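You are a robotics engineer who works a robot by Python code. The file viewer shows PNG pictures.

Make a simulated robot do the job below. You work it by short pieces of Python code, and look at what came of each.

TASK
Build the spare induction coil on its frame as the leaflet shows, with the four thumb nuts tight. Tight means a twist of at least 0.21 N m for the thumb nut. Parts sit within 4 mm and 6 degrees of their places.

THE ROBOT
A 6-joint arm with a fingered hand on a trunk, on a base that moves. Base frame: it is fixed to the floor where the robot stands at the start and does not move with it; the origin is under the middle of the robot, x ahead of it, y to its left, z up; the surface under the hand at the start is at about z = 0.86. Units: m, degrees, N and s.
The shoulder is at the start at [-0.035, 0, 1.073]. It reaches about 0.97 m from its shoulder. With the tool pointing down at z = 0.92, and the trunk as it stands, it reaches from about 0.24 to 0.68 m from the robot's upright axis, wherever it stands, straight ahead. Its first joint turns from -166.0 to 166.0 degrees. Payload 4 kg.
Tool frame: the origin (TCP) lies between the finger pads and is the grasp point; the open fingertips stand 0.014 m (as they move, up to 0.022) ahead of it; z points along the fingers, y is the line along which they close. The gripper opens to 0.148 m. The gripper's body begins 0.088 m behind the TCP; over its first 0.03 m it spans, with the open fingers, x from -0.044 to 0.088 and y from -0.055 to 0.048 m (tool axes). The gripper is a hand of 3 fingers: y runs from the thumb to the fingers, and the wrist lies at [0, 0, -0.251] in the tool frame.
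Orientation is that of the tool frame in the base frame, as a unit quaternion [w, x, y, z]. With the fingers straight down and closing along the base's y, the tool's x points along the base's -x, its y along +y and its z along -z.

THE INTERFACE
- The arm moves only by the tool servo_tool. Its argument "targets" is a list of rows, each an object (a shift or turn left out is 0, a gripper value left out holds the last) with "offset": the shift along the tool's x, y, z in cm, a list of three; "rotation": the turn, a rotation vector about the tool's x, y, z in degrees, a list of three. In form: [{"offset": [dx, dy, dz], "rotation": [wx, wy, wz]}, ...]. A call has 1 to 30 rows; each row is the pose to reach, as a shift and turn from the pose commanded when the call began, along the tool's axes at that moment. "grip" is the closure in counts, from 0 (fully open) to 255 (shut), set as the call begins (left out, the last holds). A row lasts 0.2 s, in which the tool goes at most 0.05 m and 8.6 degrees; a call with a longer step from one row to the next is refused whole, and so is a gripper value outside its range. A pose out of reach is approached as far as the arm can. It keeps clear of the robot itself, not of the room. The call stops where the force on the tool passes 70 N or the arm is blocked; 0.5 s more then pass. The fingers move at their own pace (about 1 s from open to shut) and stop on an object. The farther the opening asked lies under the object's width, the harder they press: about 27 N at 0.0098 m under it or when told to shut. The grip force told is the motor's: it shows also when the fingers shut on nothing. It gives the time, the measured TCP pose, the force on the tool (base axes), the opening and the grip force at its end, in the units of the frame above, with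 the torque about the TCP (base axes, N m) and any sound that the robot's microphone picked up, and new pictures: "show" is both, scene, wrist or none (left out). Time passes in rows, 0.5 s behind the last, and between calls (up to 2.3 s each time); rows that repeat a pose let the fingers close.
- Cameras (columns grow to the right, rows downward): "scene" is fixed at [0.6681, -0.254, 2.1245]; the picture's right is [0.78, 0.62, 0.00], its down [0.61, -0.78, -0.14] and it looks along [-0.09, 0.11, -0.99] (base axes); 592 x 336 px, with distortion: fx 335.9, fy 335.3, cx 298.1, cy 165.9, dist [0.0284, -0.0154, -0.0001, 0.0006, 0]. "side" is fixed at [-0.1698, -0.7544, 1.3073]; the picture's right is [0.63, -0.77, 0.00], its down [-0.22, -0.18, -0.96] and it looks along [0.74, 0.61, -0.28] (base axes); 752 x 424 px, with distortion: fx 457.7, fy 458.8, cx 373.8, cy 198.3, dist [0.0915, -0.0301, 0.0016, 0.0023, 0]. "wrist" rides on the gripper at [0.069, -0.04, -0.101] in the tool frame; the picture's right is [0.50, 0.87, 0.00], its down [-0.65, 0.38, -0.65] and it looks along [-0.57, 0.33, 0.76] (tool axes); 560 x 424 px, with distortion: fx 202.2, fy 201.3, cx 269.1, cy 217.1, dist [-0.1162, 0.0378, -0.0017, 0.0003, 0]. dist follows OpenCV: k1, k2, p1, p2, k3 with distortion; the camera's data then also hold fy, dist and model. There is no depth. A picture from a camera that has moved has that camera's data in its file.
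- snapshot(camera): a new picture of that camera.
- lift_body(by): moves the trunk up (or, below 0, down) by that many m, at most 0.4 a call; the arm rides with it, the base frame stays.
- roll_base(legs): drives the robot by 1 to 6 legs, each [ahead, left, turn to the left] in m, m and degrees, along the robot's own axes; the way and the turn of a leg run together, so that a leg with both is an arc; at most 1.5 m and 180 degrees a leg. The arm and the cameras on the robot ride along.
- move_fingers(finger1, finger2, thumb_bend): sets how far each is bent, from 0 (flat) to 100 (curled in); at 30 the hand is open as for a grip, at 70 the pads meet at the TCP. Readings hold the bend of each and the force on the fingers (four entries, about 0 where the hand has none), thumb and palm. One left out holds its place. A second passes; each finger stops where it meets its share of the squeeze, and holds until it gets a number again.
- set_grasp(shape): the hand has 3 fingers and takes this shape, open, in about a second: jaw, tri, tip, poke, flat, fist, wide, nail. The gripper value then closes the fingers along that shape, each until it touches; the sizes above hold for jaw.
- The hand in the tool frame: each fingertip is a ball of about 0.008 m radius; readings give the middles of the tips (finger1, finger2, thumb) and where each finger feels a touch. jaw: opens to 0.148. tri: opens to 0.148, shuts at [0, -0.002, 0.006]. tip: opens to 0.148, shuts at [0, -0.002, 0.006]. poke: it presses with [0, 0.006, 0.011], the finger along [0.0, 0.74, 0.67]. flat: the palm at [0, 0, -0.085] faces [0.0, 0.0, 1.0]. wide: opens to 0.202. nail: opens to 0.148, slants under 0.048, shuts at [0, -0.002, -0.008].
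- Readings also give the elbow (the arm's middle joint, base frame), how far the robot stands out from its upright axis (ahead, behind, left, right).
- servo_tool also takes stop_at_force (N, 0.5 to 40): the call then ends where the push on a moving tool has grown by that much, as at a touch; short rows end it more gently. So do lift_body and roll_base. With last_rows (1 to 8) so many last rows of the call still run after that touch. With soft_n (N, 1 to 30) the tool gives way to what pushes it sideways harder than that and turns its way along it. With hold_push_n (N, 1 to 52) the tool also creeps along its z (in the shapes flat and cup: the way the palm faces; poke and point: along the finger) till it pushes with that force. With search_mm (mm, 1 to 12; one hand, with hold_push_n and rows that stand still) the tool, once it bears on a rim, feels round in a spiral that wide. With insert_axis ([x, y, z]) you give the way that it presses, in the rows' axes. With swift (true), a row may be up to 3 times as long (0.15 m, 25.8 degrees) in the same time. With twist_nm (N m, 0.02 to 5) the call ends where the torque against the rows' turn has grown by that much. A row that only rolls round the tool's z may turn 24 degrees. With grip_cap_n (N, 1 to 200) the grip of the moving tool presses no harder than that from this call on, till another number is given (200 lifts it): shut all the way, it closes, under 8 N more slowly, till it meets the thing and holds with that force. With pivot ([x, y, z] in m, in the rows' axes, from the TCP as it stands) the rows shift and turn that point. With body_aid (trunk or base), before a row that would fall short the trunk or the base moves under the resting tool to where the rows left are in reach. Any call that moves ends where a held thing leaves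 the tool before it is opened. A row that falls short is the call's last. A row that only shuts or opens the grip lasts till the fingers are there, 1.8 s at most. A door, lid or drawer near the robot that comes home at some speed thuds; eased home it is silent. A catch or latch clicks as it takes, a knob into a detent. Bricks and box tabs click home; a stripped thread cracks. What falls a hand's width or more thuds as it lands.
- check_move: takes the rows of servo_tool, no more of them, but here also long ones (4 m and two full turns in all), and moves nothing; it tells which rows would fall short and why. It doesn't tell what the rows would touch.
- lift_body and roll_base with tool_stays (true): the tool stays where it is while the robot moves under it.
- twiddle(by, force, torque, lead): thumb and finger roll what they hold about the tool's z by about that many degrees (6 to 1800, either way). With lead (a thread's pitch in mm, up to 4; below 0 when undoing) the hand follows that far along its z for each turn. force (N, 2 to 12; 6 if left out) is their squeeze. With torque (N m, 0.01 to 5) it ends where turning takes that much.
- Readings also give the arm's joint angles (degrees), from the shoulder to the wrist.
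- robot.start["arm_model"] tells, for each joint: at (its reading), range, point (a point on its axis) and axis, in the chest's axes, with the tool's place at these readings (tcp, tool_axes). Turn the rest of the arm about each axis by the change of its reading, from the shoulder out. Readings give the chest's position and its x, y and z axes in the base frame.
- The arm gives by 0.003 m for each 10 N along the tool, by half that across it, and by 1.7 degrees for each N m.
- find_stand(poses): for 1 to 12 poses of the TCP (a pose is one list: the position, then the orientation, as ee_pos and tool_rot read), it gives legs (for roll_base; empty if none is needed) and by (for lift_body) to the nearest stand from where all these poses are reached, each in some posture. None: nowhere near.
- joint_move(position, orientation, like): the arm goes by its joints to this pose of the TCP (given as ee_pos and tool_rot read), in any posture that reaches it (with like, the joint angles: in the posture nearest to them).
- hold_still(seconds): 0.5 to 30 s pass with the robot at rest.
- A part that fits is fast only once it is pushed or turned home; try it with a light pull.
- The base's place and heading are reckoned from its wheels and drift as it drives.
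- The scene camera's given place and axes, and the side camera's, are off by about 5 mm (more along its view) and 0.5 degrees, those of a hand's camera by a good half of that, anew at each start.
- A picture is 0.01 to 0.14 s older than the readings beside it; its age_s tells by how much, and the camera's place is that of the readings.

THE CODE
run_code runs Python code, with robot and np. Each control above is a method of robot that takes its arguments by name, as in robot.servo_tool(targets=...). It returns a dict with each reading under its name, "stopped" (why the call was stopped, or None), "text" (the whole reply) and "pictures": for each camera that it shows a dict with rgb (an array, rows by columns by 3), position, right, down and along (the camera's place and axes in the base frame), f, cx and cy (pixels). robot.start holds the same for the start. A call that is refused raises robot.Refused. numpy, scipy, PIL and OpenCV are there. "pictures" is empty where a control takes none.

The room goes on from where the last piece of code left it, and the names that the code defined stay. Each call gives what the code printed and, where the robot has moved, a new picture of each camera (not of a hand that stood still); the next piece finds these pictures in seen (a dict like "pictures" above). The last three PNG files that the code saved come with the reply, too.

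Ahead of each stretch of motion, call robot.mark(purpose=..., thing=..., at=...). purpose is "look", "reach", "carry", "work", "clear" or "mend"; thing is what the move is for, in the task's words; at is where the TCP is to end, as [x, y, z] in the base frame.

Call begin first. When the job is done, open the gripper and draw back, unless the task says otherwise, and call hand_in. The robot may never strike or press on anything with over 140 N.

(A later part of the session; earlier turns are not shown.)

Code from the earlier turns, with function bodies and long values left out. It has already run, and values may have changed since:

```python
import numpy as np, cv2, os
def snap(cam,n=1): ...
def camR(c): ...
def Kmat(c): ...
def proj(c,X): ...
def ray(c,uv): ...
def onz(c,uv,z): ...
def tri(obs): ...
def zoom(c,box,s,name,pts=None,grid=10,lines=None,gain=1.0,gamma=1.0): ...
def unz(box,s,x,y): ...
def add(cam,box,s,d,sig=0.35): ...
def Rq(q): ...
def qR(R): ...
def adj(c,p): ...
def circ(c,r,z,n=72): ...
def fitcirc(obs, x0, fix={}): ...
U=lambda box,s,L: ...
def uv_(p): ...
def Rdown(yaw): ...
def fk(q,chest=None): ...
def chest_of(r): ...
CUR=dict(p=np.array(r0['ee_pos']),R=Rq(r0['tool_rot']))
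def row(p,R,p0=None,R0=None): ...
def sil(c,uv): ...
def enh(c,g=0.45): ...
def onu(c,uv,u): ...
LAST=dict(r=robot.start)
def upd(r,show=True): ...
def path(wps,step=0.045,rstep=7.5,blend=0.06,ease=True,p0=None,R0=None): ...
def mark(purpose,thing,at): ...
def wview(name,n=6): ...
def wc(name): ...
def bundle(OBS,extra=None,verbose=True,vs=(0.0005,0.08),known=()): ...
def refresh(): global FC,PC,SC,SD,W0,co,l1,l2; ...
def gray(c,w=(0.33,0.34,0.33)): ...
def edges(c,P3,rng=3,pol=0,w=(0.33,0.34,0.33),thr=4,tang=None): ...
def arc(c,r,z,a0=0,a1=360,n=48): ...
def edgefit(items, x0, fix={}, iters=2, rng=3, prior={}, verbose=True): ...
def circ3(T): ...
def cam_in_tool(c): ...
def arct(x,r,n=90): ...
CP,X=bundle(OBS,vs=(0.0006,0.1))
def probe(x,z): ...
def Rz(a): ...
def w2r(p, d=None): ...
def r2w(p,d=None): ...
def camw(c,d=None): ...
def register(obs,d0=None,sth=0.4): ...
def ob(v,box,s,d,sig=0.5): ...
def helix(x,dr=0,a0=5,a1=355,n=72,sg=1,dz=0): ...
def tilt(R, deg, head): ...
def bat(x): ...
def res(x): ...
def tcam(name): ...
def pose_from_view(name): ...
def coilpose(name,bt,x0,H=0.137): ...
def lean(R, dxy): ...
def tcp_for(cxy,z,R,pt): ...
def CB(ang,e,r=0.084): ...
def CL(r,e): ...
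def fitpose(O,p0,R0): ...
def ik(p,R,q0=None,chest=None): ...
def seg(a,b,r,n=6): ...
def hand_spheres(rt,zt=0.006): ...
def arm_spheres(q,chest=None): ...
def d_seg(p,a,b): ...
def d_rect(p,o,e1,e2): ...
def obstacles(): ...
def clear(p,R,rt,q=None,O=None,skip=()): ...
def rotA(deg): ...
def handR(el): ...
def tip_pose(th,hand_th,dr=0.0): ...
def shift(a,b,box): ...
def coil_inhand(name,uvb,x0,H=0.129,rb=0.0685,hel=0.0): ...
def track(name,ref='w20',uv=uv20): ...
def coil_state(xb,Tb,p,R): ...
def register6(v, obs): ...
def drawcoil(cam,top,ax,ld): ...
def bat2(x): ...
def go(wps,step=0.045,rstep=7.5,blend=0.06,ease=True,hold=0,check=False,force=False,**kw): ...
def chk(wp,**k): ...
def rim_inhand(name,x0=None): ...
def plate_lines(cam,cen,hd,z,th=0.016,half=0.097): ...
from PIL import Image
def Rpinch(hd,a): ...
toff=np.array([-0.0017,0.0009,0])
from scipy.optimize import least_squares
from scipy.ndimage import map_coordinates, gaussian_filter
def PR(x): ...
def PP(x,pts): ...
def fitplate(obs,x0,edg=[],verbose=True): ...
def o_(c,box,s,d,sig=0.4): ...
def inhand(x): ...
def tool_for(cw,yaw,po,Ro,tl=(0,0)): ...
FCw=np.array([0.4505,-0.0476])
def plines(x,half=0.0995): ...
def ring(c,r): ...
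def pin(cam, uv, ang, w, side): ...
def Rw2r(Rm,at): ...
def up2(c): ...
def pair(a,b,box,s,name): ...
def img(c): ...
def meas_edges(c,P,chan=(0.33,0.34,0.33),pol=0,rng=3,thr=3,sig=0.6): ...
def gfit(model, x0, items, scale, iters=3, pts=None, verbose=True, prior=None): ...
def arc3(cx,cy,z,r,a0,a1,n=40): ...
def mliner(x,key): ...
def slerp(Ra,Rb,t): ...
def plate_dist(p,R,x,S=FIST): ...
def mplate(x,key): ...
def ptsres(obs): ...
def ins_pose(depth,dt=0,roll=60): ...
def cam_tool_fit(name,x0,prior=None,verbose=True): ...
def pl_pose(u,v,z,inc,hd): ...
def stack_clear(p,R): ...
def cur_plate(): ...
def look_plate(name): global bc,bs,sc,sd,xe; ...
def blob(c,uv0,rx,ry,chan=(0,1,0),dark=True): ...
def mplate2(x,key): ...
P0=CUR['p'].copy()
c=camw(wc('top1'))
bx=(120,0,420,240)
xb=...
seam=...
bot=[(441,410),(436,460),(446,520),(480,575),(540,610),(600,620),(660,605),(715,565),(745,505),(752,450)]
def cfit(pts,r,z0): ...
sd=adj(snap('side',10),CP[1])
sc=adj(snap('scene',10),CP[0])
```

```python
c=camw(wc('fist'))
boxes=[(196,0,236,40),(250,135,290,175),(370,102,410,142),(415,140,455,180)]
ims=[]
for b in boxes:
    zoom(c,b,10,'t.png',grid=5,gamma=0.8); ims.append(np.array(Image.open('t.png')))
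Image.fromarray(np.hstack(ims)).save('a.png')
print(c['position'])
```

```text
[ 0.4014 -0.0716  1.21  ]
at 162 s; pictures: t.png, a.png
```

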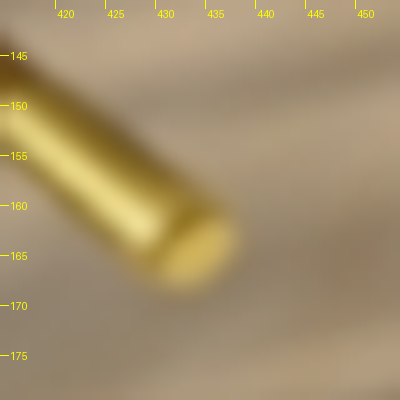

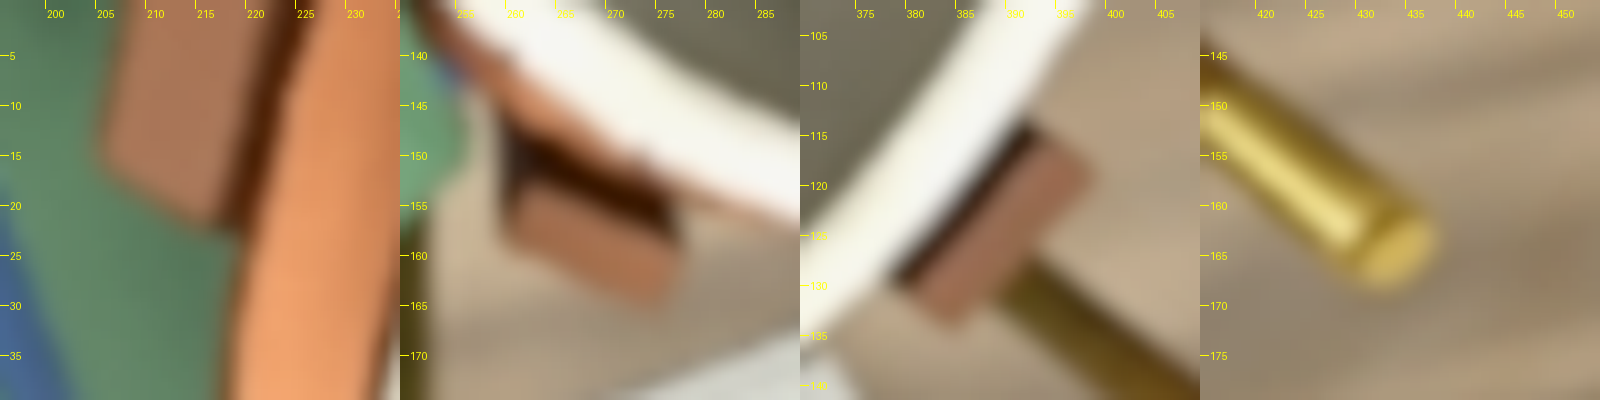

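```python
c=camw(wc('fist'))
def bat(x,k,io,side,z):
    a=np.radians(-21.5+{'C':45,'B':135,'A':225,'D':315}[k]+x[2]); e=np.array([np.cos(a),np.sin(a)]); n=np.array([-e[1],e[0]])
    P=x[:2]+e*(x[3] if io=='o' else x[4])+n*side*x[5]
    return np.array([*P,z])
wob=[('A','o',1,boxes[0],(97,168)),('A','i',1,boxes[0],(210,236)),
     ('D','o',-1,boxes[1],(103,245)),('D','o',1,boxes[1],(262,316)),('D','i',1,boxes[1],(286,250)),('D','i',-1,boxes[1],(122,185)),
     ('C','o',-1,boxes[2],(150,335)),('C','o',1,boxes[2],(299,180)),('C','i',1,boxes[2],(247,136)),('C','i',-1,boxes[2],(104,292))]
sb=(235,235,375,315)
sob=[('A','o',-1,(495,437)),('A','o',1,(578,447)),('D','o',-1,(1063,328)),('D','o',1,(1088,303)),('D','i',-1,(1030,320))]
Ctip=np.array(unz(boxes[3],10,192,250))
def res(x):
    cc=dict(c); cc['position']=np.array(c['position'])+x[7:10]
    o=[(proj(cc,bat(x,k,io,s,x[6])[None])[0]-np.array(unz(b,10,*p)))/0.5 for k,io,s,b,p in wob]
    o+=[(proj(sd,bat(x,k,io,s,0.8888)[None])[0]-np.array(unz(sb,10,*p)))/0.5 for k,io,s,p in sob]
    o.append((proj(cc,X['Ct'][None])[0]-Ctip)/0.5)
    o.append(x[7:10]/0.0015); o.append([(x[6]-1.028)/0.002])
    return np.concatenate(o)
s=least_squares(res,[*FCw,0,0.089,0.081,0.008,1.028,0,0,0],x_scale=[.001,.001,.5]+[.001]*7)
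print(np.round(s.x,4),np.round(s.x[:2]-FCw,4),np.round(np.sqrt(np.diag(np.linalg.inv(s.jac.T@s.jac))),4)); print(s.fun.round(1))
xc=s.x
```

```text
[ 0.4541 -0.0465  1.5009  0.0865  0.0793  0.0088  1.0302 -0.0003  0.0001 -0.002 ] [0.0036 0.0011] [0.0006 0.0005 0.1012 0.0005 0.0005 0.0002 0.0011 0.0007 0.0004 0.0007]
[ 0.3 -0.8 -0.3  0.1 -0.8 -0.1 -1.3 -0.7  1.1  1.1  2.2 -0.3  0.2 -0.  -0.7 -1.2  0.1 -0.3 -0.3  1.5  1.2  1.   0.6  0.7  0.4  0.7  0.4 -0.9  0.6  1.6 -0.8
  0.7 -0.2  0.  -1.4  1.1]
at 162 s; pictures: none, as the robot has not moved
```

```python
e50=np.array([np.cos(np.radians(48)),np.sin(np.radians(48)),0])
F3=np.array([*FCw,0])
Rn=Rdown(-72)
def ap(d,z): return w2r(F3+d*e50+[0,0,z])
wp=[(ap(0.06,1.118),Rdown(-12)),(ap(0.215,1.112),Rn),(ap(0.215,0.975),Rn),(ap(0.186,0.912),Rn)]
for p,R in path(wp,step=0.04,blend=0.04): print(np.round(p,3),np.round(ik(p,R)[0]),clear(p,R,0.082))
print(chk(wp) is not None)
```

```text
[ 0.461 -0.034  1.099] [ 67.  -5.   0. 108.  10.  73. -76.] {'D': 0.04}
[ 0.474 -0.02   1.106] [ 65.  -6.   0. 108.  10.  74. -66.] {}
[ 0.487 -0.005  1.113] [ 62.  -8.   0. 108.   9.  75. -56.] {}
[0.5   0.009 1.116] [ 59.  -9.   0. 108.   9.  76. -45.] {'B': 0.037}
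[0.511 0.021 1.117] [ 56.  -9.   0. 108.   9.  76. -35.] {'B': 0.034}
[0.523 0.035 1.116] [ 53. -10.   0. 108.   9.  76. -25.] {}
[0.536 0.049 1.116] [ 50. -10.   0. 108.   8.  76. -14.] {}
[0.548 0.062 1.115] [ 46. -11.   0. 108.   8.  75.  -4.] {}
[0.561 0.076 1.114] [ 43. -11.   0. 108.   7.  75.   7.] {'C': 0.034}
[0.573 0.09  1.113] [ 40. -11.   0. 108.   7.  75.  17.] {'C': 0.032}
[0.583 0.101 1.11 ] [ 37. -11.   0. 108.   6.  74.  27.] {'C': 0.036}
[0.591 0.11  1.101] [ 34. -10.   0. 109.   6.  73.  36.] {}
[0.597 0.116 1.065] [ 32.  -9.   0. 113.   6.  67.  38.] {'C': 0.04}
[0.597 0.116 1.027] [ 32.  -7.   0. 117.   6.  61.  38.] {'C': 0.04}
[0.596 0.115 0.989] [ 31.  -4.   0. 121.   7.  54.  37.] {'C': 0.039}
[0.59  0.108 0.952] [ 32.  -1.   0. 125.   7.  48.  35.] {'C': 0.036}
[0.581 0.099 0.924] [ 34.   2.   0. 127.   9.  43.  32.] {'C': 0.034}
[0.578 0.095 0.912] [ 35.   3.   0. 128.   9.  41.  31.] {'C': 0.034, 'table': 0.037}
17 every row is in reach
True
at 162 s; pictures: scene, wrist, side
```

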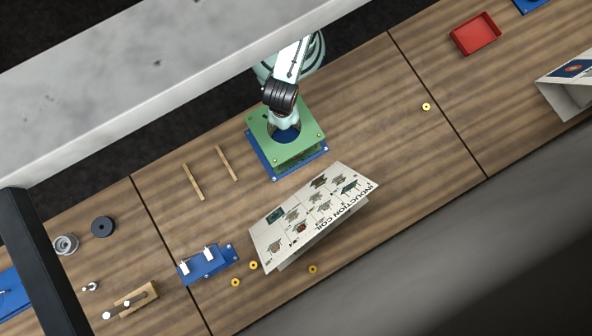

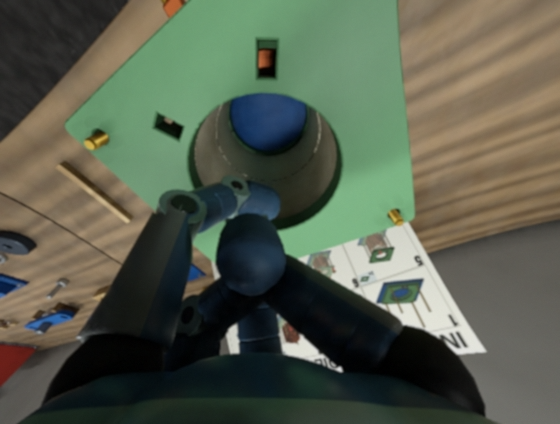

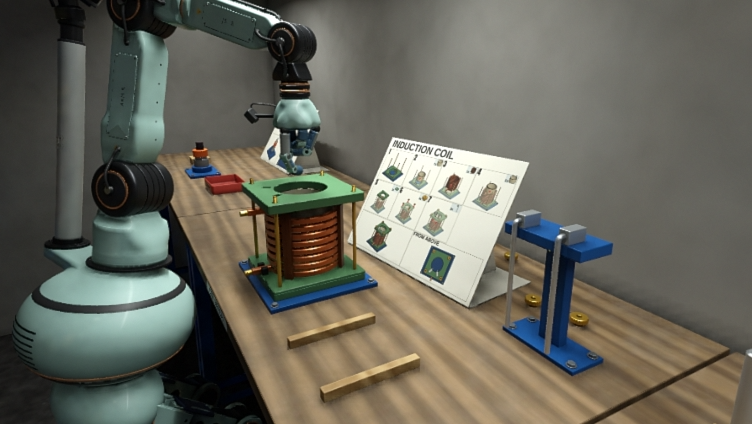

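```python
mark('mend','coil',ap(0.168,0.912).tolist())
r=robot.set_grasp(shape='tip'); upd(r); print(r['fingertips'])
tp=np.array(r['fingertips'])
assert np.abs(tp-np.array([[0.071,0.041,0.006],[-0.071,0.041,0.006],[0,-0.082,0.006]])).max()<0.012
r=go(wp,step=0.04,blend=0.04,hold=1)
print(LAST['r']['fingertips'])
wview('nudge0',8)
c=camw(wc('nudge0')); zoom(c,(100,150,440,390),4,'c.png',grid=20,gamma=0.7)
```

```text
t 163.4 p [0.4544, -0.0416, 1.0948] yaw 10.14 z-axis [-0.0054 -0.0033 -1.    ] F [0.3, 0.2, -0.6] T [-0.02, 0.01, 0.02] w 0.1482 gf 0.0 stop None
   q [68.4, -4.3, 0.0, 108.0, 9.8, 72.5, -81.1] bend [37.0, 36.0, 24.0] ff [0.0, 0.0, 0.1, 0.0, 0.1, 0.0]
[[0.06, 0.0299, 0.0112], [-0.061, 0.035, 0.0101], [-0.0004, -0.0799, 0.0069]]
t 167.4 p [0.5802, 0.0924, 0.9095] yaw -72.17 z-axis [ 0.005   0.0069 -1.    ] F [0.1, -0.1, -0.4] T [0.02, -0.03, 0.04] w 0.1466 gf 0.0 stop None
   q [34.8, 3.8, 0.0, 127.5, 9.9, 40.5, 30.3] bend [30.0, 30.0, 31.0] ff [0.0, 0.0, 0.0, 0.0, 0.1, 0.1]
   >> joints allow a turn about the tool's z of: [140.0, -200.0]
[[0.071, 0.0412, 0.0051], [-0.0708, 0.0416, 0.0054], [0.0002, -0.0821, 0.0058]]
at 167 s; pictures: scene, wrist, side, c.png
```

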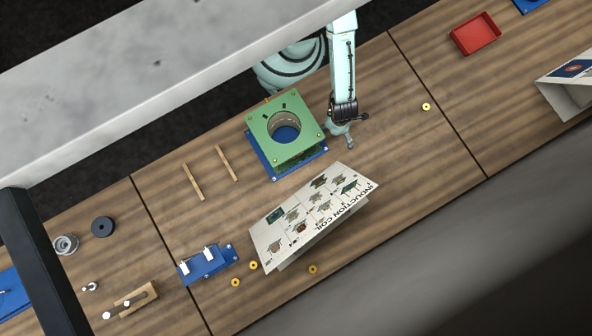

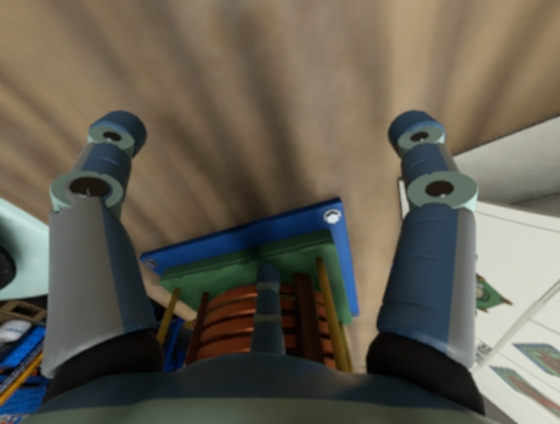

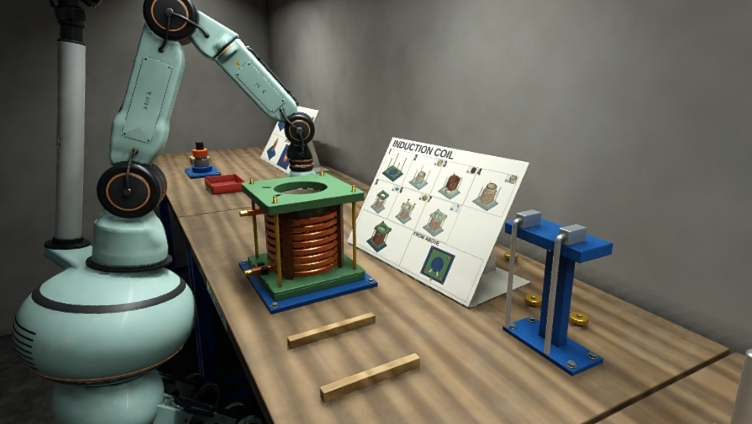

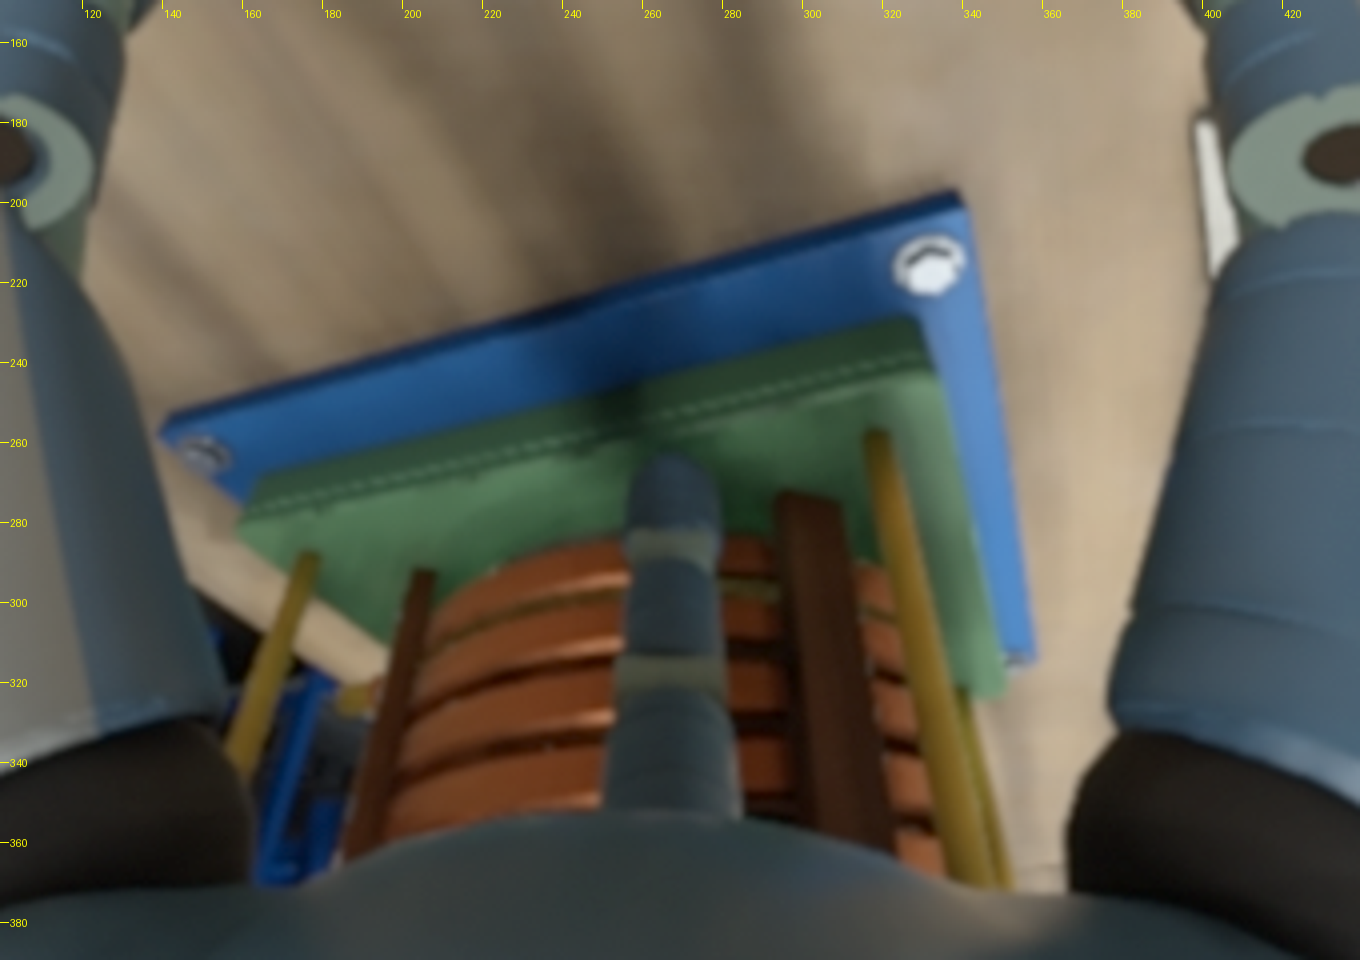

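```python
c=camw(wc('nudge0')); bx=(100,150,440,390)
def gz(c,bx,s,p,z): return np.array(onz(c,np.array(unz(bx,s,*p)),z)).reshape(-1)[:2]
cp=np.array(c['position'])[:2]
off=[]
for k,p in (('Ct',(877,429)),('Bt',(311,550))):
    P=gz(c,bx,4,p,0.8888); dirn=(X[k][:2]-cp)/np.linalg.norm(X[k][:2]-cp); off.append(P+0.004*dirn-X[k][:2]); print(k,off[-1])
for nm,p,m in (('C o+',(783,491),('C','o',1)),('C o-',(842,502),('C','o',-1)),('B o-',(416,569),('B','o',-1)),('B i-',(436,571),('B','i',-1))):
    P=gz(c,bx,4,p,0.8888); print(nm,np.round(P-bat(xc,*m,0.8888)[:2],4))
x0=xc.copy(); x0[:2]=FCw; x0[2]=0
def batlines(x):
    return [np.array([bat(x,k,'o',1,0.8888),bat(x,k,'o',-1,0.8888),bat(x,k,'i',-1,0.8888),bat(x,k,'i',1,0.8888),bat(x,k,'o',1,0.8888)]) for k in 'ABCD']
zoom(c,(160,230,340,320),8,'c.png',grid=10,gamma=0.7,lines=[proj(c,l) for l in batlines(xc)]+[proj(c,arc3(*X[k][:2],0.8888,0.004,0,360)) for k in ('Bt','Ct')])
sd_before=adj(snap('side',10),CP[1]); sc_before=adj(snap('scene',10),CP[0])
```

```text
Ct [ 0.0003 -0.0062]
Bt [-0.0038 -0.0037]
C o+ [-0.0016 -0.0071]
C o- [-0.0006 -0.0062]
B o- [-0.0057 -0.0052]
B i- [-0.005  -0.0033]
at 167 s; pictures: c.png
```

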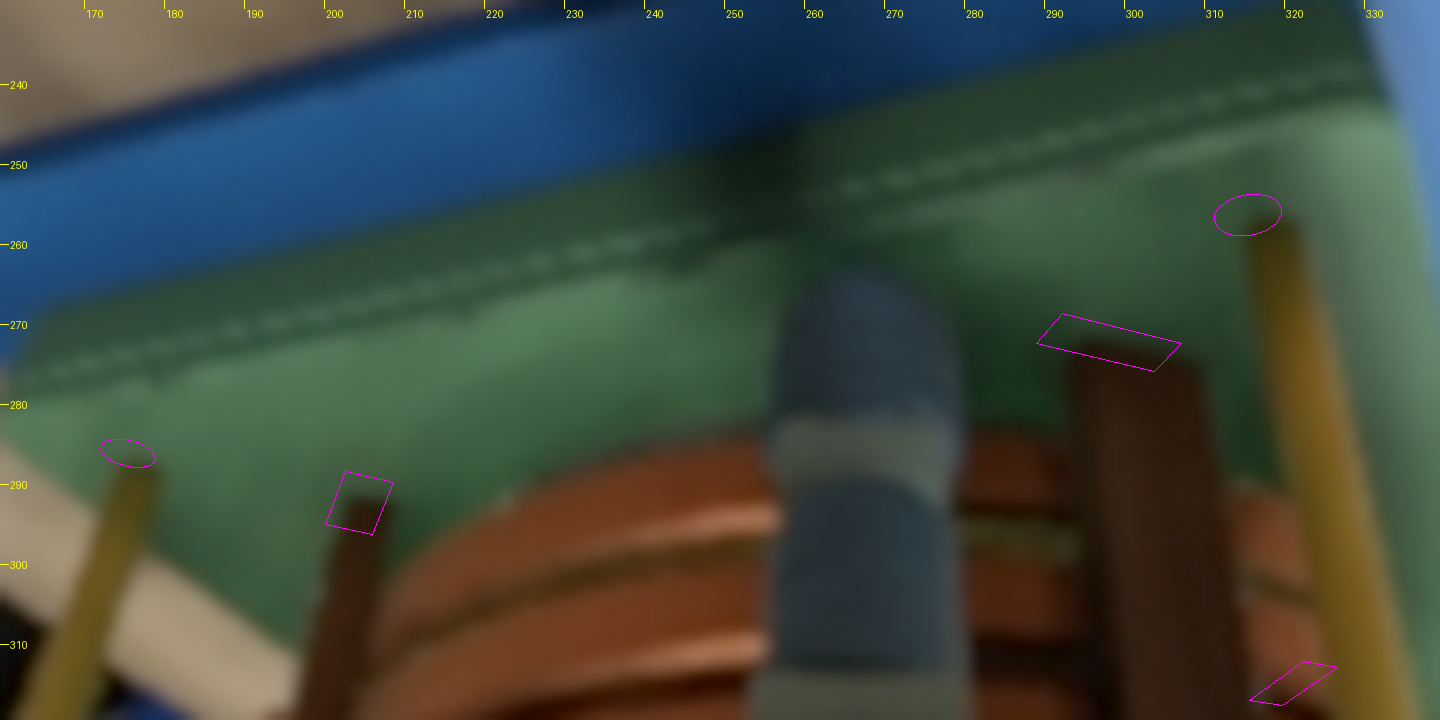

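```python
dn=np.array([np.cos(np.radians(212)),np.sin(np.radians(212)),0])
P0=CUR['p'].copy(); R0=CUR['R'].copy()
rows=[row(P0+dn*s_+[0,0,0.001],R0) for s_ in (0.004,0.008,0.011,0.013,0.015,0.017,0.019)]
r=robot.servo_tool(targets=rows,stop_at_force=4); upd(r)
print((CUR['p']-P0)@dn)
```

```text
t 169.3 p [0.5641, 0.0848, 0.9121] yaw -72.05 z-axis [ 0.0056  0.0029 -1.    ] F [0.7, 0.9, 0.3] T [-0.01, 0.03, 0.03] w 0.1469 gf 0.0 stop None
   q [37.5, 2.5, 0.0, 129.1, 10.4, 40.4, 27.3] bend [30.0, 31.0, 31.0] ff [0.0, 1.5, 0.1, 0.0, 0.1, 0.0]
   >> touch: [-, [-0.0738, 0.0464, 0.0047], -]
   >> joints allow a turn about the tool's z of: [140.0, -200.0]
0.017680960756290817
at 169 s; pictures: scene, wrist, side
```

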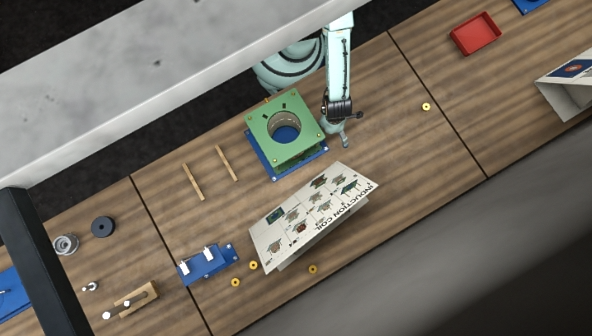

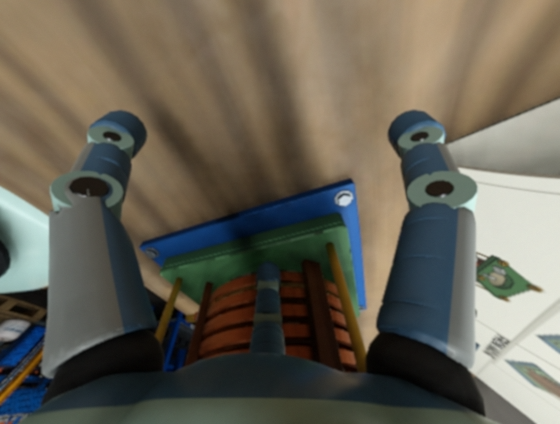

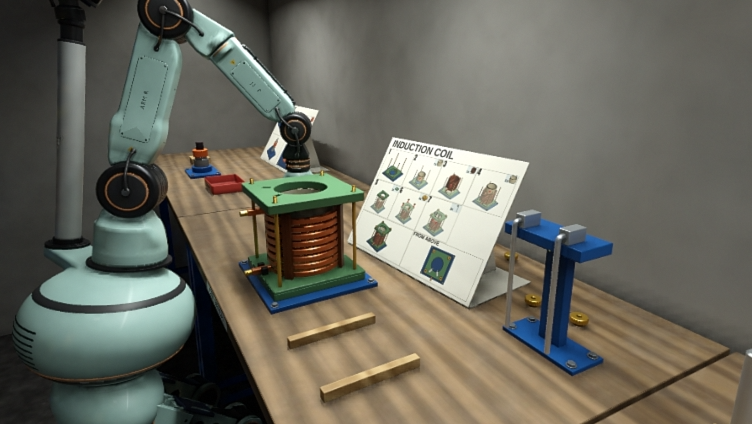

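```python
wview('nudge1',6)
P0=CUR['p'].copy(); R0=CUR['R'].copy()
rows=[row(P0+dn*s_,R0) for s_ in (0.002,0.004,0.0055,0.0055)]
r=robot.servo_tool(targets=rows,stop_at_force=25); upd(r)
print((CUR['p']-P0)@dn,r['fingertips'])
import cv2
def shift2(a,b,box):
    x0,y0,x1,y1=box
    A=img(a)[...,0]-0.5*img(a)[...,2]; B=img(b)[...,0]-0.5*img(b)[...,2]
    xs,ys=np.meshgrid(np.arange(x0,x1),np.arange(y0,y1))
    f=lambda d:(map_coordinates(B,[ys+d[1],xs+d[0]],order=3)*d[2]+d[3]-A[y0:y1,x0:x1]).ravel()
    return least_squares(f,[0,0,1,0],loss='soft_l1',f_scale=4).x[:2].round(2)
def coil_shift():
    s1=adj(snap('side',10),CP[1]); s2=adj(snap('scene',10),CP[0])
    print('side: upper lead',shift2(sd_before,s1,(236,208,249,217)),'lower lead',shift2(sd_before,s1,(243,267,254,277)),'batten A foot',shift2(sd_before,s1,(283,268,300,283)),'batten D foot',shift2(sd_before,s1,(333,255,347,271)),'scene lead',shift2(sc_before,s2,(261,95,272,104)))
coil_shift()
for d in ([0.001,0,0],[0,0.001,0]):
    L0=np.array([*(FCw+0.135*np.array([np.cos(np.radians(160)),np.sin(np.radians(160))])),1.02])
    print(d,[np.round(proj(cam,(P+d)[None])[0]-proj(cam,P[None])[0],2) for cam,P in ((sd,L0),(sd,bat(xc,'A','o',1,0.8888)),(sd,bat(xc,'D','o',1,0.8888)),(sc,L0))])
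```

```text
t 170.6 p [0.5596, 0.0849, 0.9133] yaw -71.81 z-axis [ 0.0076  0.0032 -1.    ] F [5.8, 3.7, 0.8] T [0.01, 0.01, 0.13] w 0.1468 gf 0.2 stop None
   q [38.2, 2.3, 0.0, 129.5, 10.6, 40.3, 26.2] bend [30.0, 32.0, 31.0] ff [0.0, 6.9, 0.0, 0.0, 0.1, 0.0]
   >> touch: [-, [-0.0725, 0.0462, 0.0067], -]
   >> joints allow a turn about the tool's z of: [140.0, -200.0]
0.003763224506280646 [[0.071, 0.0412, 0.0051], [-0.0674, 0.0389, 0.0071], [0.0002, -0.0821, 0.0058]]
side: upper lead [-0.17  0.24] lower lead [-0.01  0.38] batten A foot [0.06 0.18] batten D foot [0.06 0.05] scene lead [-0.41  0.19]
[0.001, 0, 0] [array([ 0.44, -0.12]), array([ 0.38, -0.17]), array([ 0.31, -0.15]), array([0.23, 0.17])]
[0, 0.001, 0] [array([-0.3, -0.1]), array([-0.33, -0.14]), array([-0.33, -0.12]), array([ 0.18, -0.22])]
at 171 s; pictures: scene, wrist, side
```

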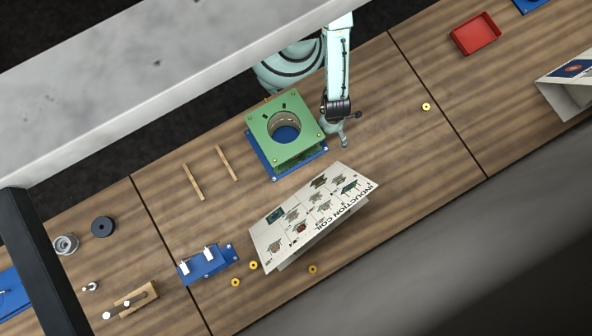

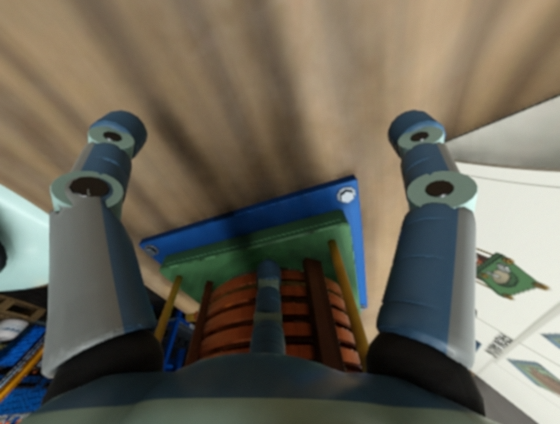

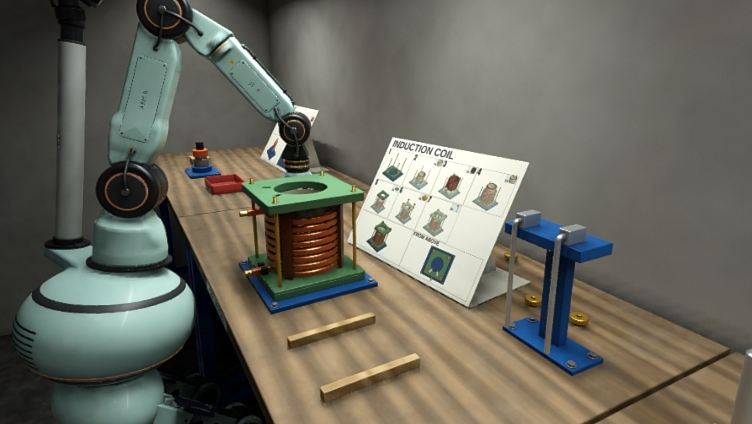

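```python
dn2=np.array([np.cos(np.radians(205)),np.sin(np.radians(205)),0])
P0=CUR['p'].copy(); R0=CUR['R'].copy()
rows=[row(P0+dn2*s_,R0) for s_ in (0.0012,0.0024,0.0024)]
r=robot.servo_tool(targets=rows,stop_at_force=20); upd(r)
print((CUR['p']-P0)@dn2,r['fingertips'])
coil_shift()
```

```text
t 171.7 p [0.5598, 0.0833, 0.9128] yaw -71.70 z-axis [ 0.0073  0.0052 -1.    ] F [7.1, 6.5, -0.5] T [0.04, -0.09, 0.22] w 0.1472 gf 0.1 stop None
   q [38.5, 2.2, 0.0, 129.7, 11.0, 40.3, 25.5] bend [30.0, 31.0, 31.0] ff [0.0, 10.1, 0.0, 0.0, 0.0, 0.0]
   >> touch: [-, [-0.0724, 0.0472, 0.0048], -]
   >> joints allow a turn about the tool's z of: [140.0, -200.0]
0.0004949276613778105 [[0.071, 0.0412, 0.0051], [-0.068, 0.0395, 0.0069], [0.0002, -0.0821, 0.0058]]
side: upper lead [-1.35  0.4 ] lower lead [-1.16  0.46] batten A foot [-0.56  0.8 ] batten D foot [-0.74  0.74] scene lead [-0.27  0.06]
at 172 s; pictures: scene, wrist, side
```

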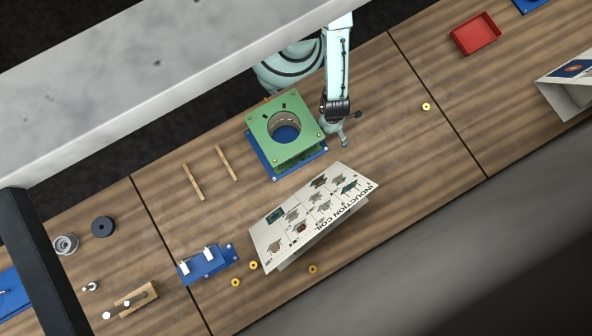

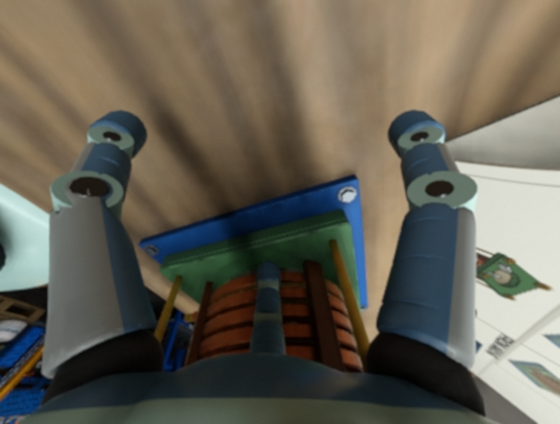

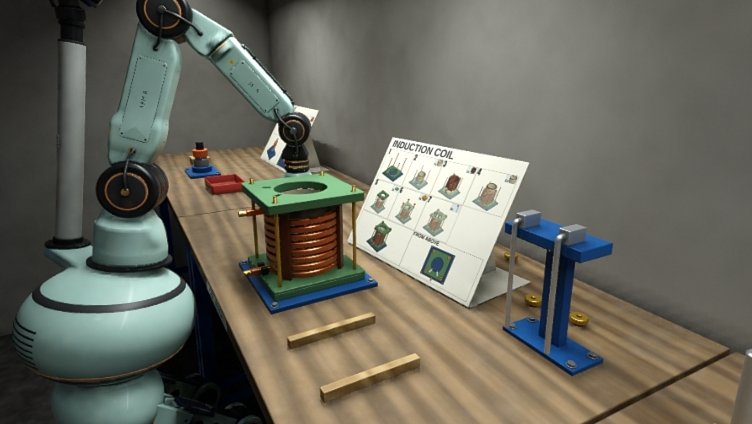

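```python
sc=adj(snap('scene',10),CP[0])
zoom(sc,(411,92,441,122),20,'a.png',grid=5)
u0=blob(sc,(426.2,106.6),7,7,chan=(0.6,0.6,-0.5),dark=False); N1=np.array(onz(sc,u0,0.874)).reshape(-1); print(u0,N1)
P0=CUR['p'].copy()
Rk=Rdown(-20)
pn=w2r(np.array([N1[0],N1[1],0.915]))
mark('reach','thumb nut',[pn[0],pn[1],0.877])
wp=[(P0+0.05*e50+[0,0,0.012],Rdown(-70)),(pn+[-0.03,-0.05,0.035],Rdown(-26)),(pn,Rk)]
r=go(wp,step=0.045,blend=0.05,hold=1,grip=165)
print(LAST['r']['fingertips'])
wview('n1a',8)
c=camw(wc('n1a')); zoom(c,(190,100,350,260),6,'c.png',grid=10,gamma=0.8)
```

```text
[425.9403 106.1604] [0.7956 0.3909 0.874 ]
t 174.5 p [0.7973, 0.3943, 0.9146] yaw -20.52 z-axis [-0.0054 -0.0062 -1.    ] F [-0.1, -0.2, 0.6] T [-0.03, 0.04, -0.01] w 0.0517 gf 0.1 stop None
   q [-11.7, 23.3, 0.0, 91.9, -2.9, 54.9, 33.8] bend [56.0, 56.0, 56.0] ff [0.1, 0.0, 0.0, 0.1, 0.0, 0.0]
   >> joints allow a turn about the tool's z of: [140.0, -200.0]
[[0.0306, 0.0169, 0.0053], [-0.0284, 0.0169, 0.0064], [0.0003, -0.0338, 0.0063]]
at 174 s; pictures: scene, wrist, side, a.png, c.png
```

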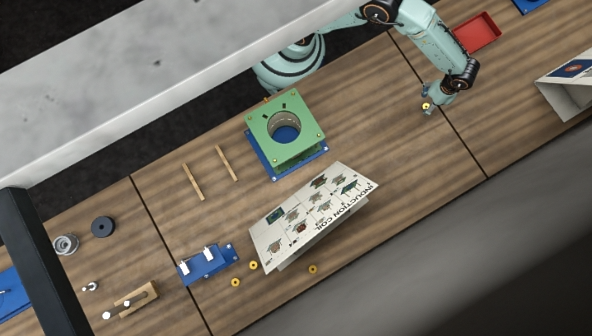

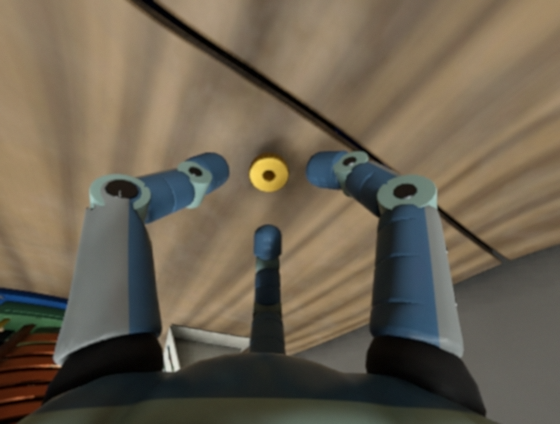

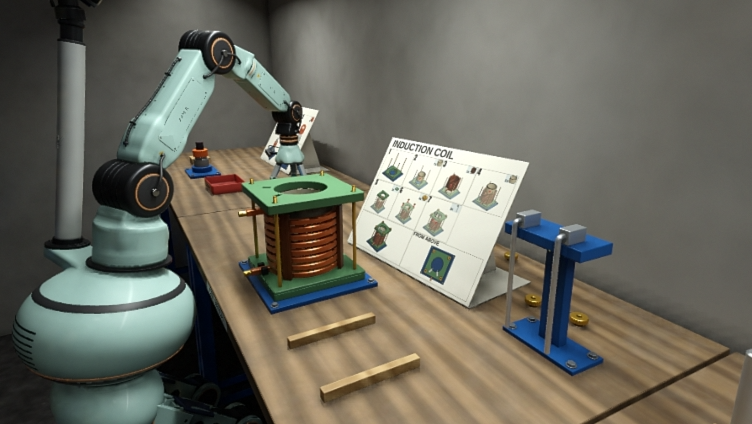

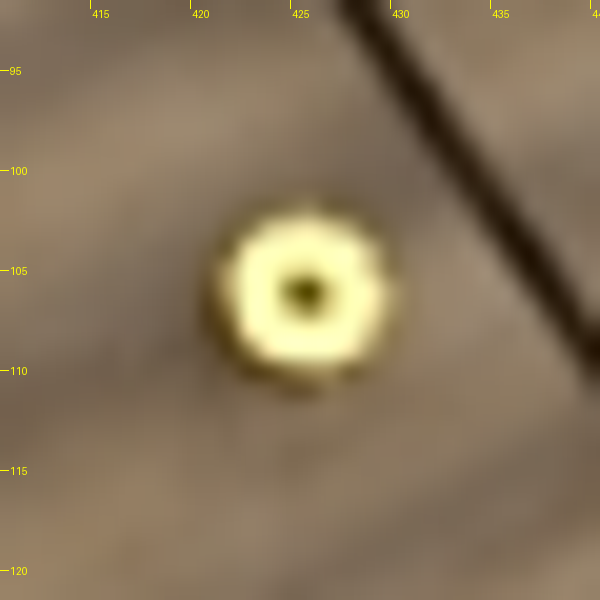

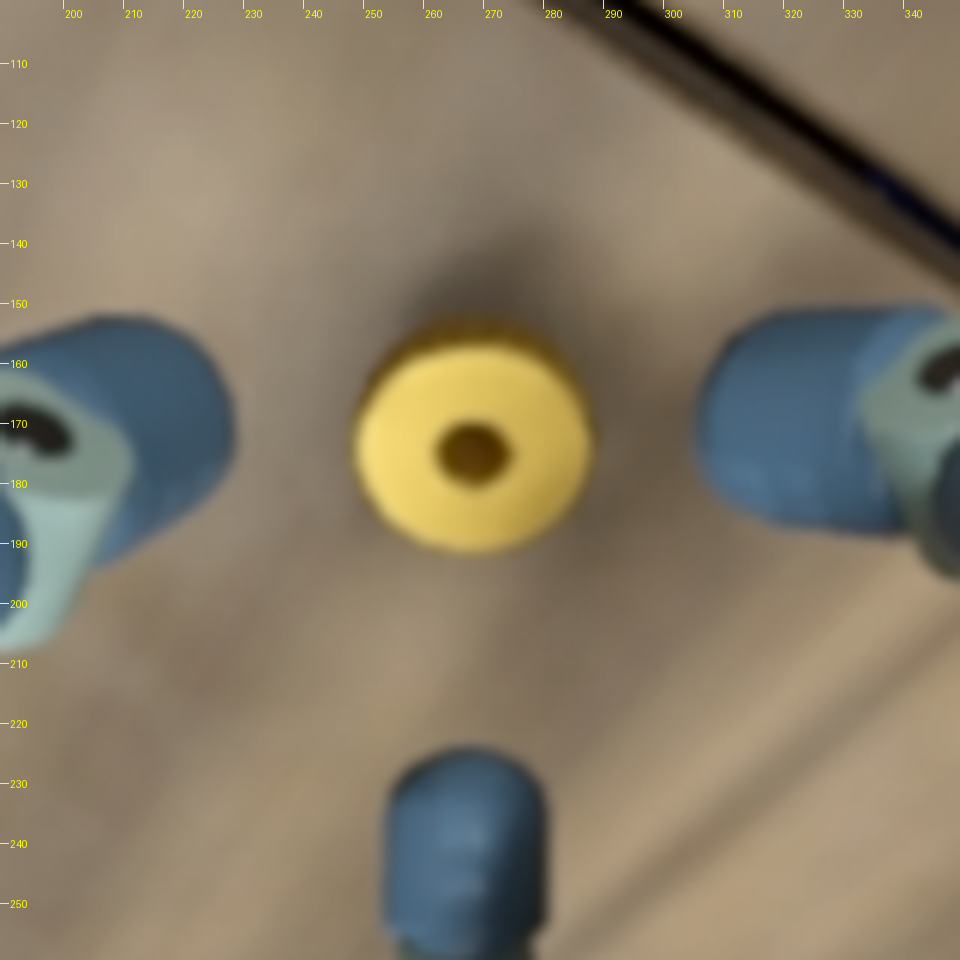

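```python
c=camw(wc('n1a'))
Y=dict(chan=(0.5,0.7,-0.6),rng=3)
def nutfit(c,xy0,z,r0=0.015,a=(0,360),verbose=True):
    x,M=gfit(lambda x,key: arc3(x[0],x[1],z,x[2],a[0],a[1],60),[*xy0,r0],[(c,0,Y,0.4)],[.001]*3,verbose=verbose); return x
for z in (0.873,0.875,0.877):
    p0=np.array(onz(c,np.array(unz((190,100,350,260),6,473,452)),z)).reshape(-1)
    x=nutfit(c,p0[:2],z)
sd=adj(snap('side',16),CP[1])
zoom(sd,(518,286,598,332),16,'a.png',grid=5,gamma=0.8,lines=[proj(sd,arc3(0.6302,-0.5707,z_,0.0155,0,360)) for z_ in (0.875,0.867)])
zoom(sd,(518,286,598,332),16,'b.png',grid=5,gamma=0.8)
zoom(wc('rel1'),(460,320,520,375),14,'c.png',grid=5)
```

```text
x [0.7961 0.3855 0.015 ] n [60] med|r| 0.26 sd [0.0001 0.0001 0.    ]
x [0.796  0.3866 0.0148] n [60] med|r| 0.25 sd [0.0001 0.0001 0.    ]
x [0.7958 0.3877 0.0146] n [60] med|r| 0.25 sd [0.0001 0.0001 0.    ]
at 174 s; pictures: a.png, b.png, c.png
```

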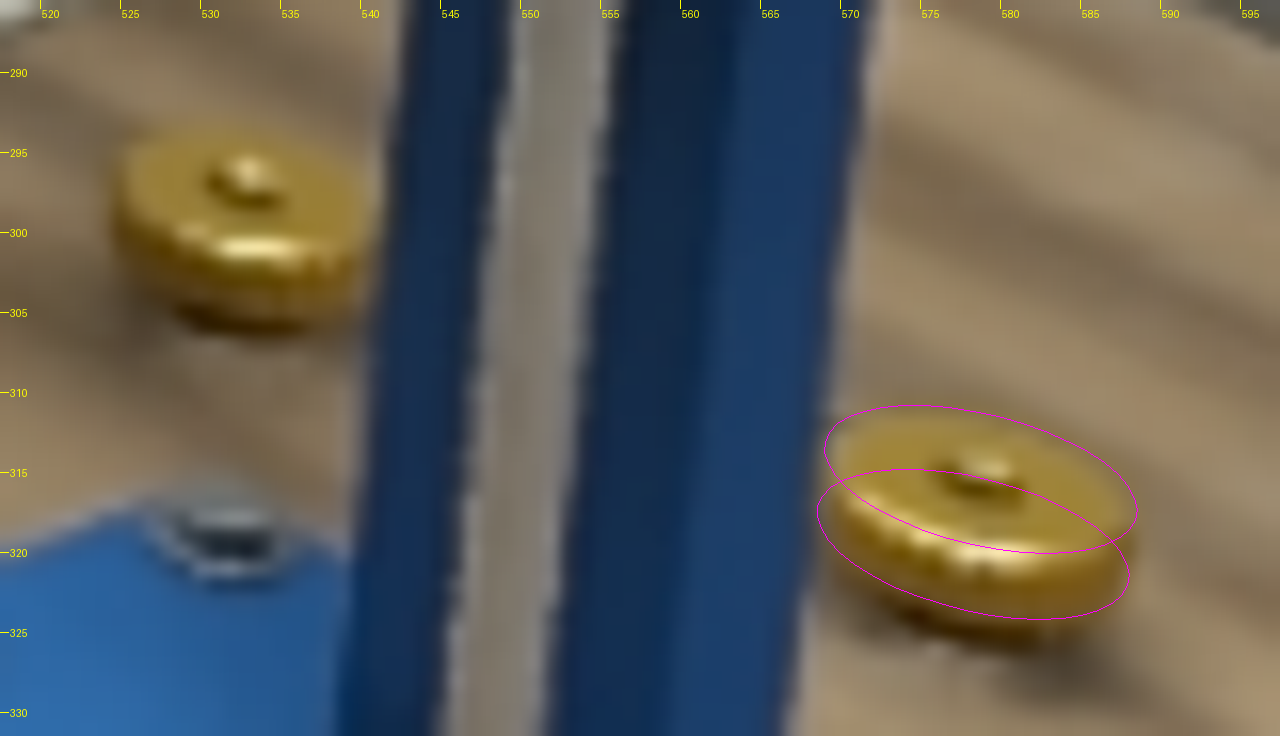

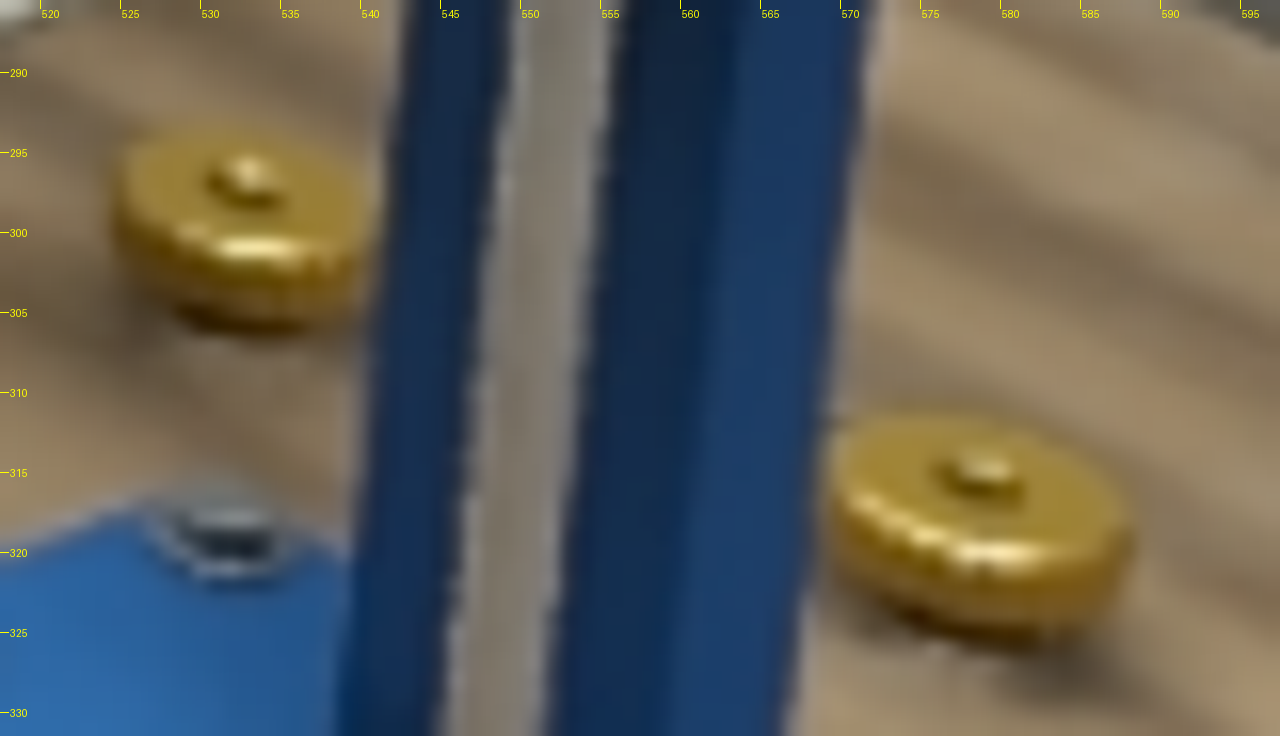

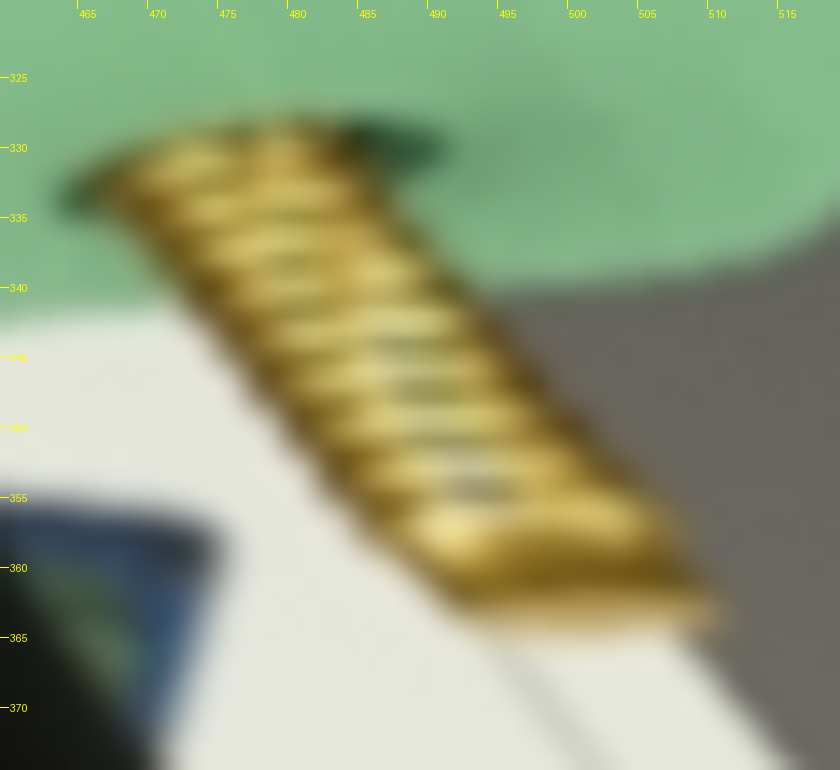

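```python
pg=w2r(np.array([0.7958,0.3877,0.8765]))+Rk@toff; print(pg)
pv,Rv=pose_from_view('n1a'); print(pv,CUR['p'])
CUR['p'],CUR['R']=(pv+CUR['p'])/2,Rv
mark('reach','thumb nut',pg.tolist())
r=go([(pg+[0,0,0.012],Rk),(pg,Rk)],step=0.012,blend=0.005,stop_at_force=4)
r=robot.servo_tool(targets=[{"offset":[0,0,0]}],grip=255,grip_cap_n=20); upd(r)
print(r['fingertips'])
wview('n1b',8)
c=tcam('n1b'); zoom(c,(190,130,350,290),6,'c.png',grid=10,gamma=0.8)
```

```text
[0.7991 0.3897 0.8765]
[0.7976 0.3932 0.9153] [0.7973 0.3943 0.9146]
t 176.4 p [0.8005, 0.3874, 0.8764] yaw -20.11 z-axis [ 0.0016  0.0011 -1.    ] F [0.0, -0.2, 1.7] T [-0.06, -0.02, 0.01] w 0.0517 gf 0.2 stop None
   q [-10.7, 26.3, 0.0, 94.0, -2.5, 49.4, 32.4] bend [56.0, 56.0, 56.0] ff [0.0, 0.4, 0.1, 0.1, 0.1, 0.0]
   >> touch: [-, [-0.0285, 0.0166, 0.0145], -]
   >> joints allow a turn about the tool's z of: [140.0, -200.0]
t 177.9 p [0.8006, 0.3875, 0.8763] yaw -20.11 z-axis [ 0.0016  0.0011 -1.    ] F [-1.0, -0.5, -0.4] T [-0.04, -0.01, -0.01] w 0.0244 gf 13.4 stop None
   q [-10.8, 26.3, 0.0, 94.1, -2.5, 49.3, 32.4] bend [63.0, 66.0, 63.0] ff [11.9, 12.9, 0.0, 0.0, 13.4, 0.0]
   >> mean force: [0.18, 0.15, 0.38]
   >> touch: [[0.0155, 0.0073, 0.0051], [-0.0103, 0.005, 0.005], [-0.0002, -0.0151, 0.0051]]
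   >> joints allow a turn about the tool's z of: [140.0, -200.0]
[[0.0178, 0.0093, 0.0048], [-0.0143, 0.0083, 0.005], [0.0002, -0.0199, 0.006]]
at 178 s; pictures: scene, wrist, side, c.png
```

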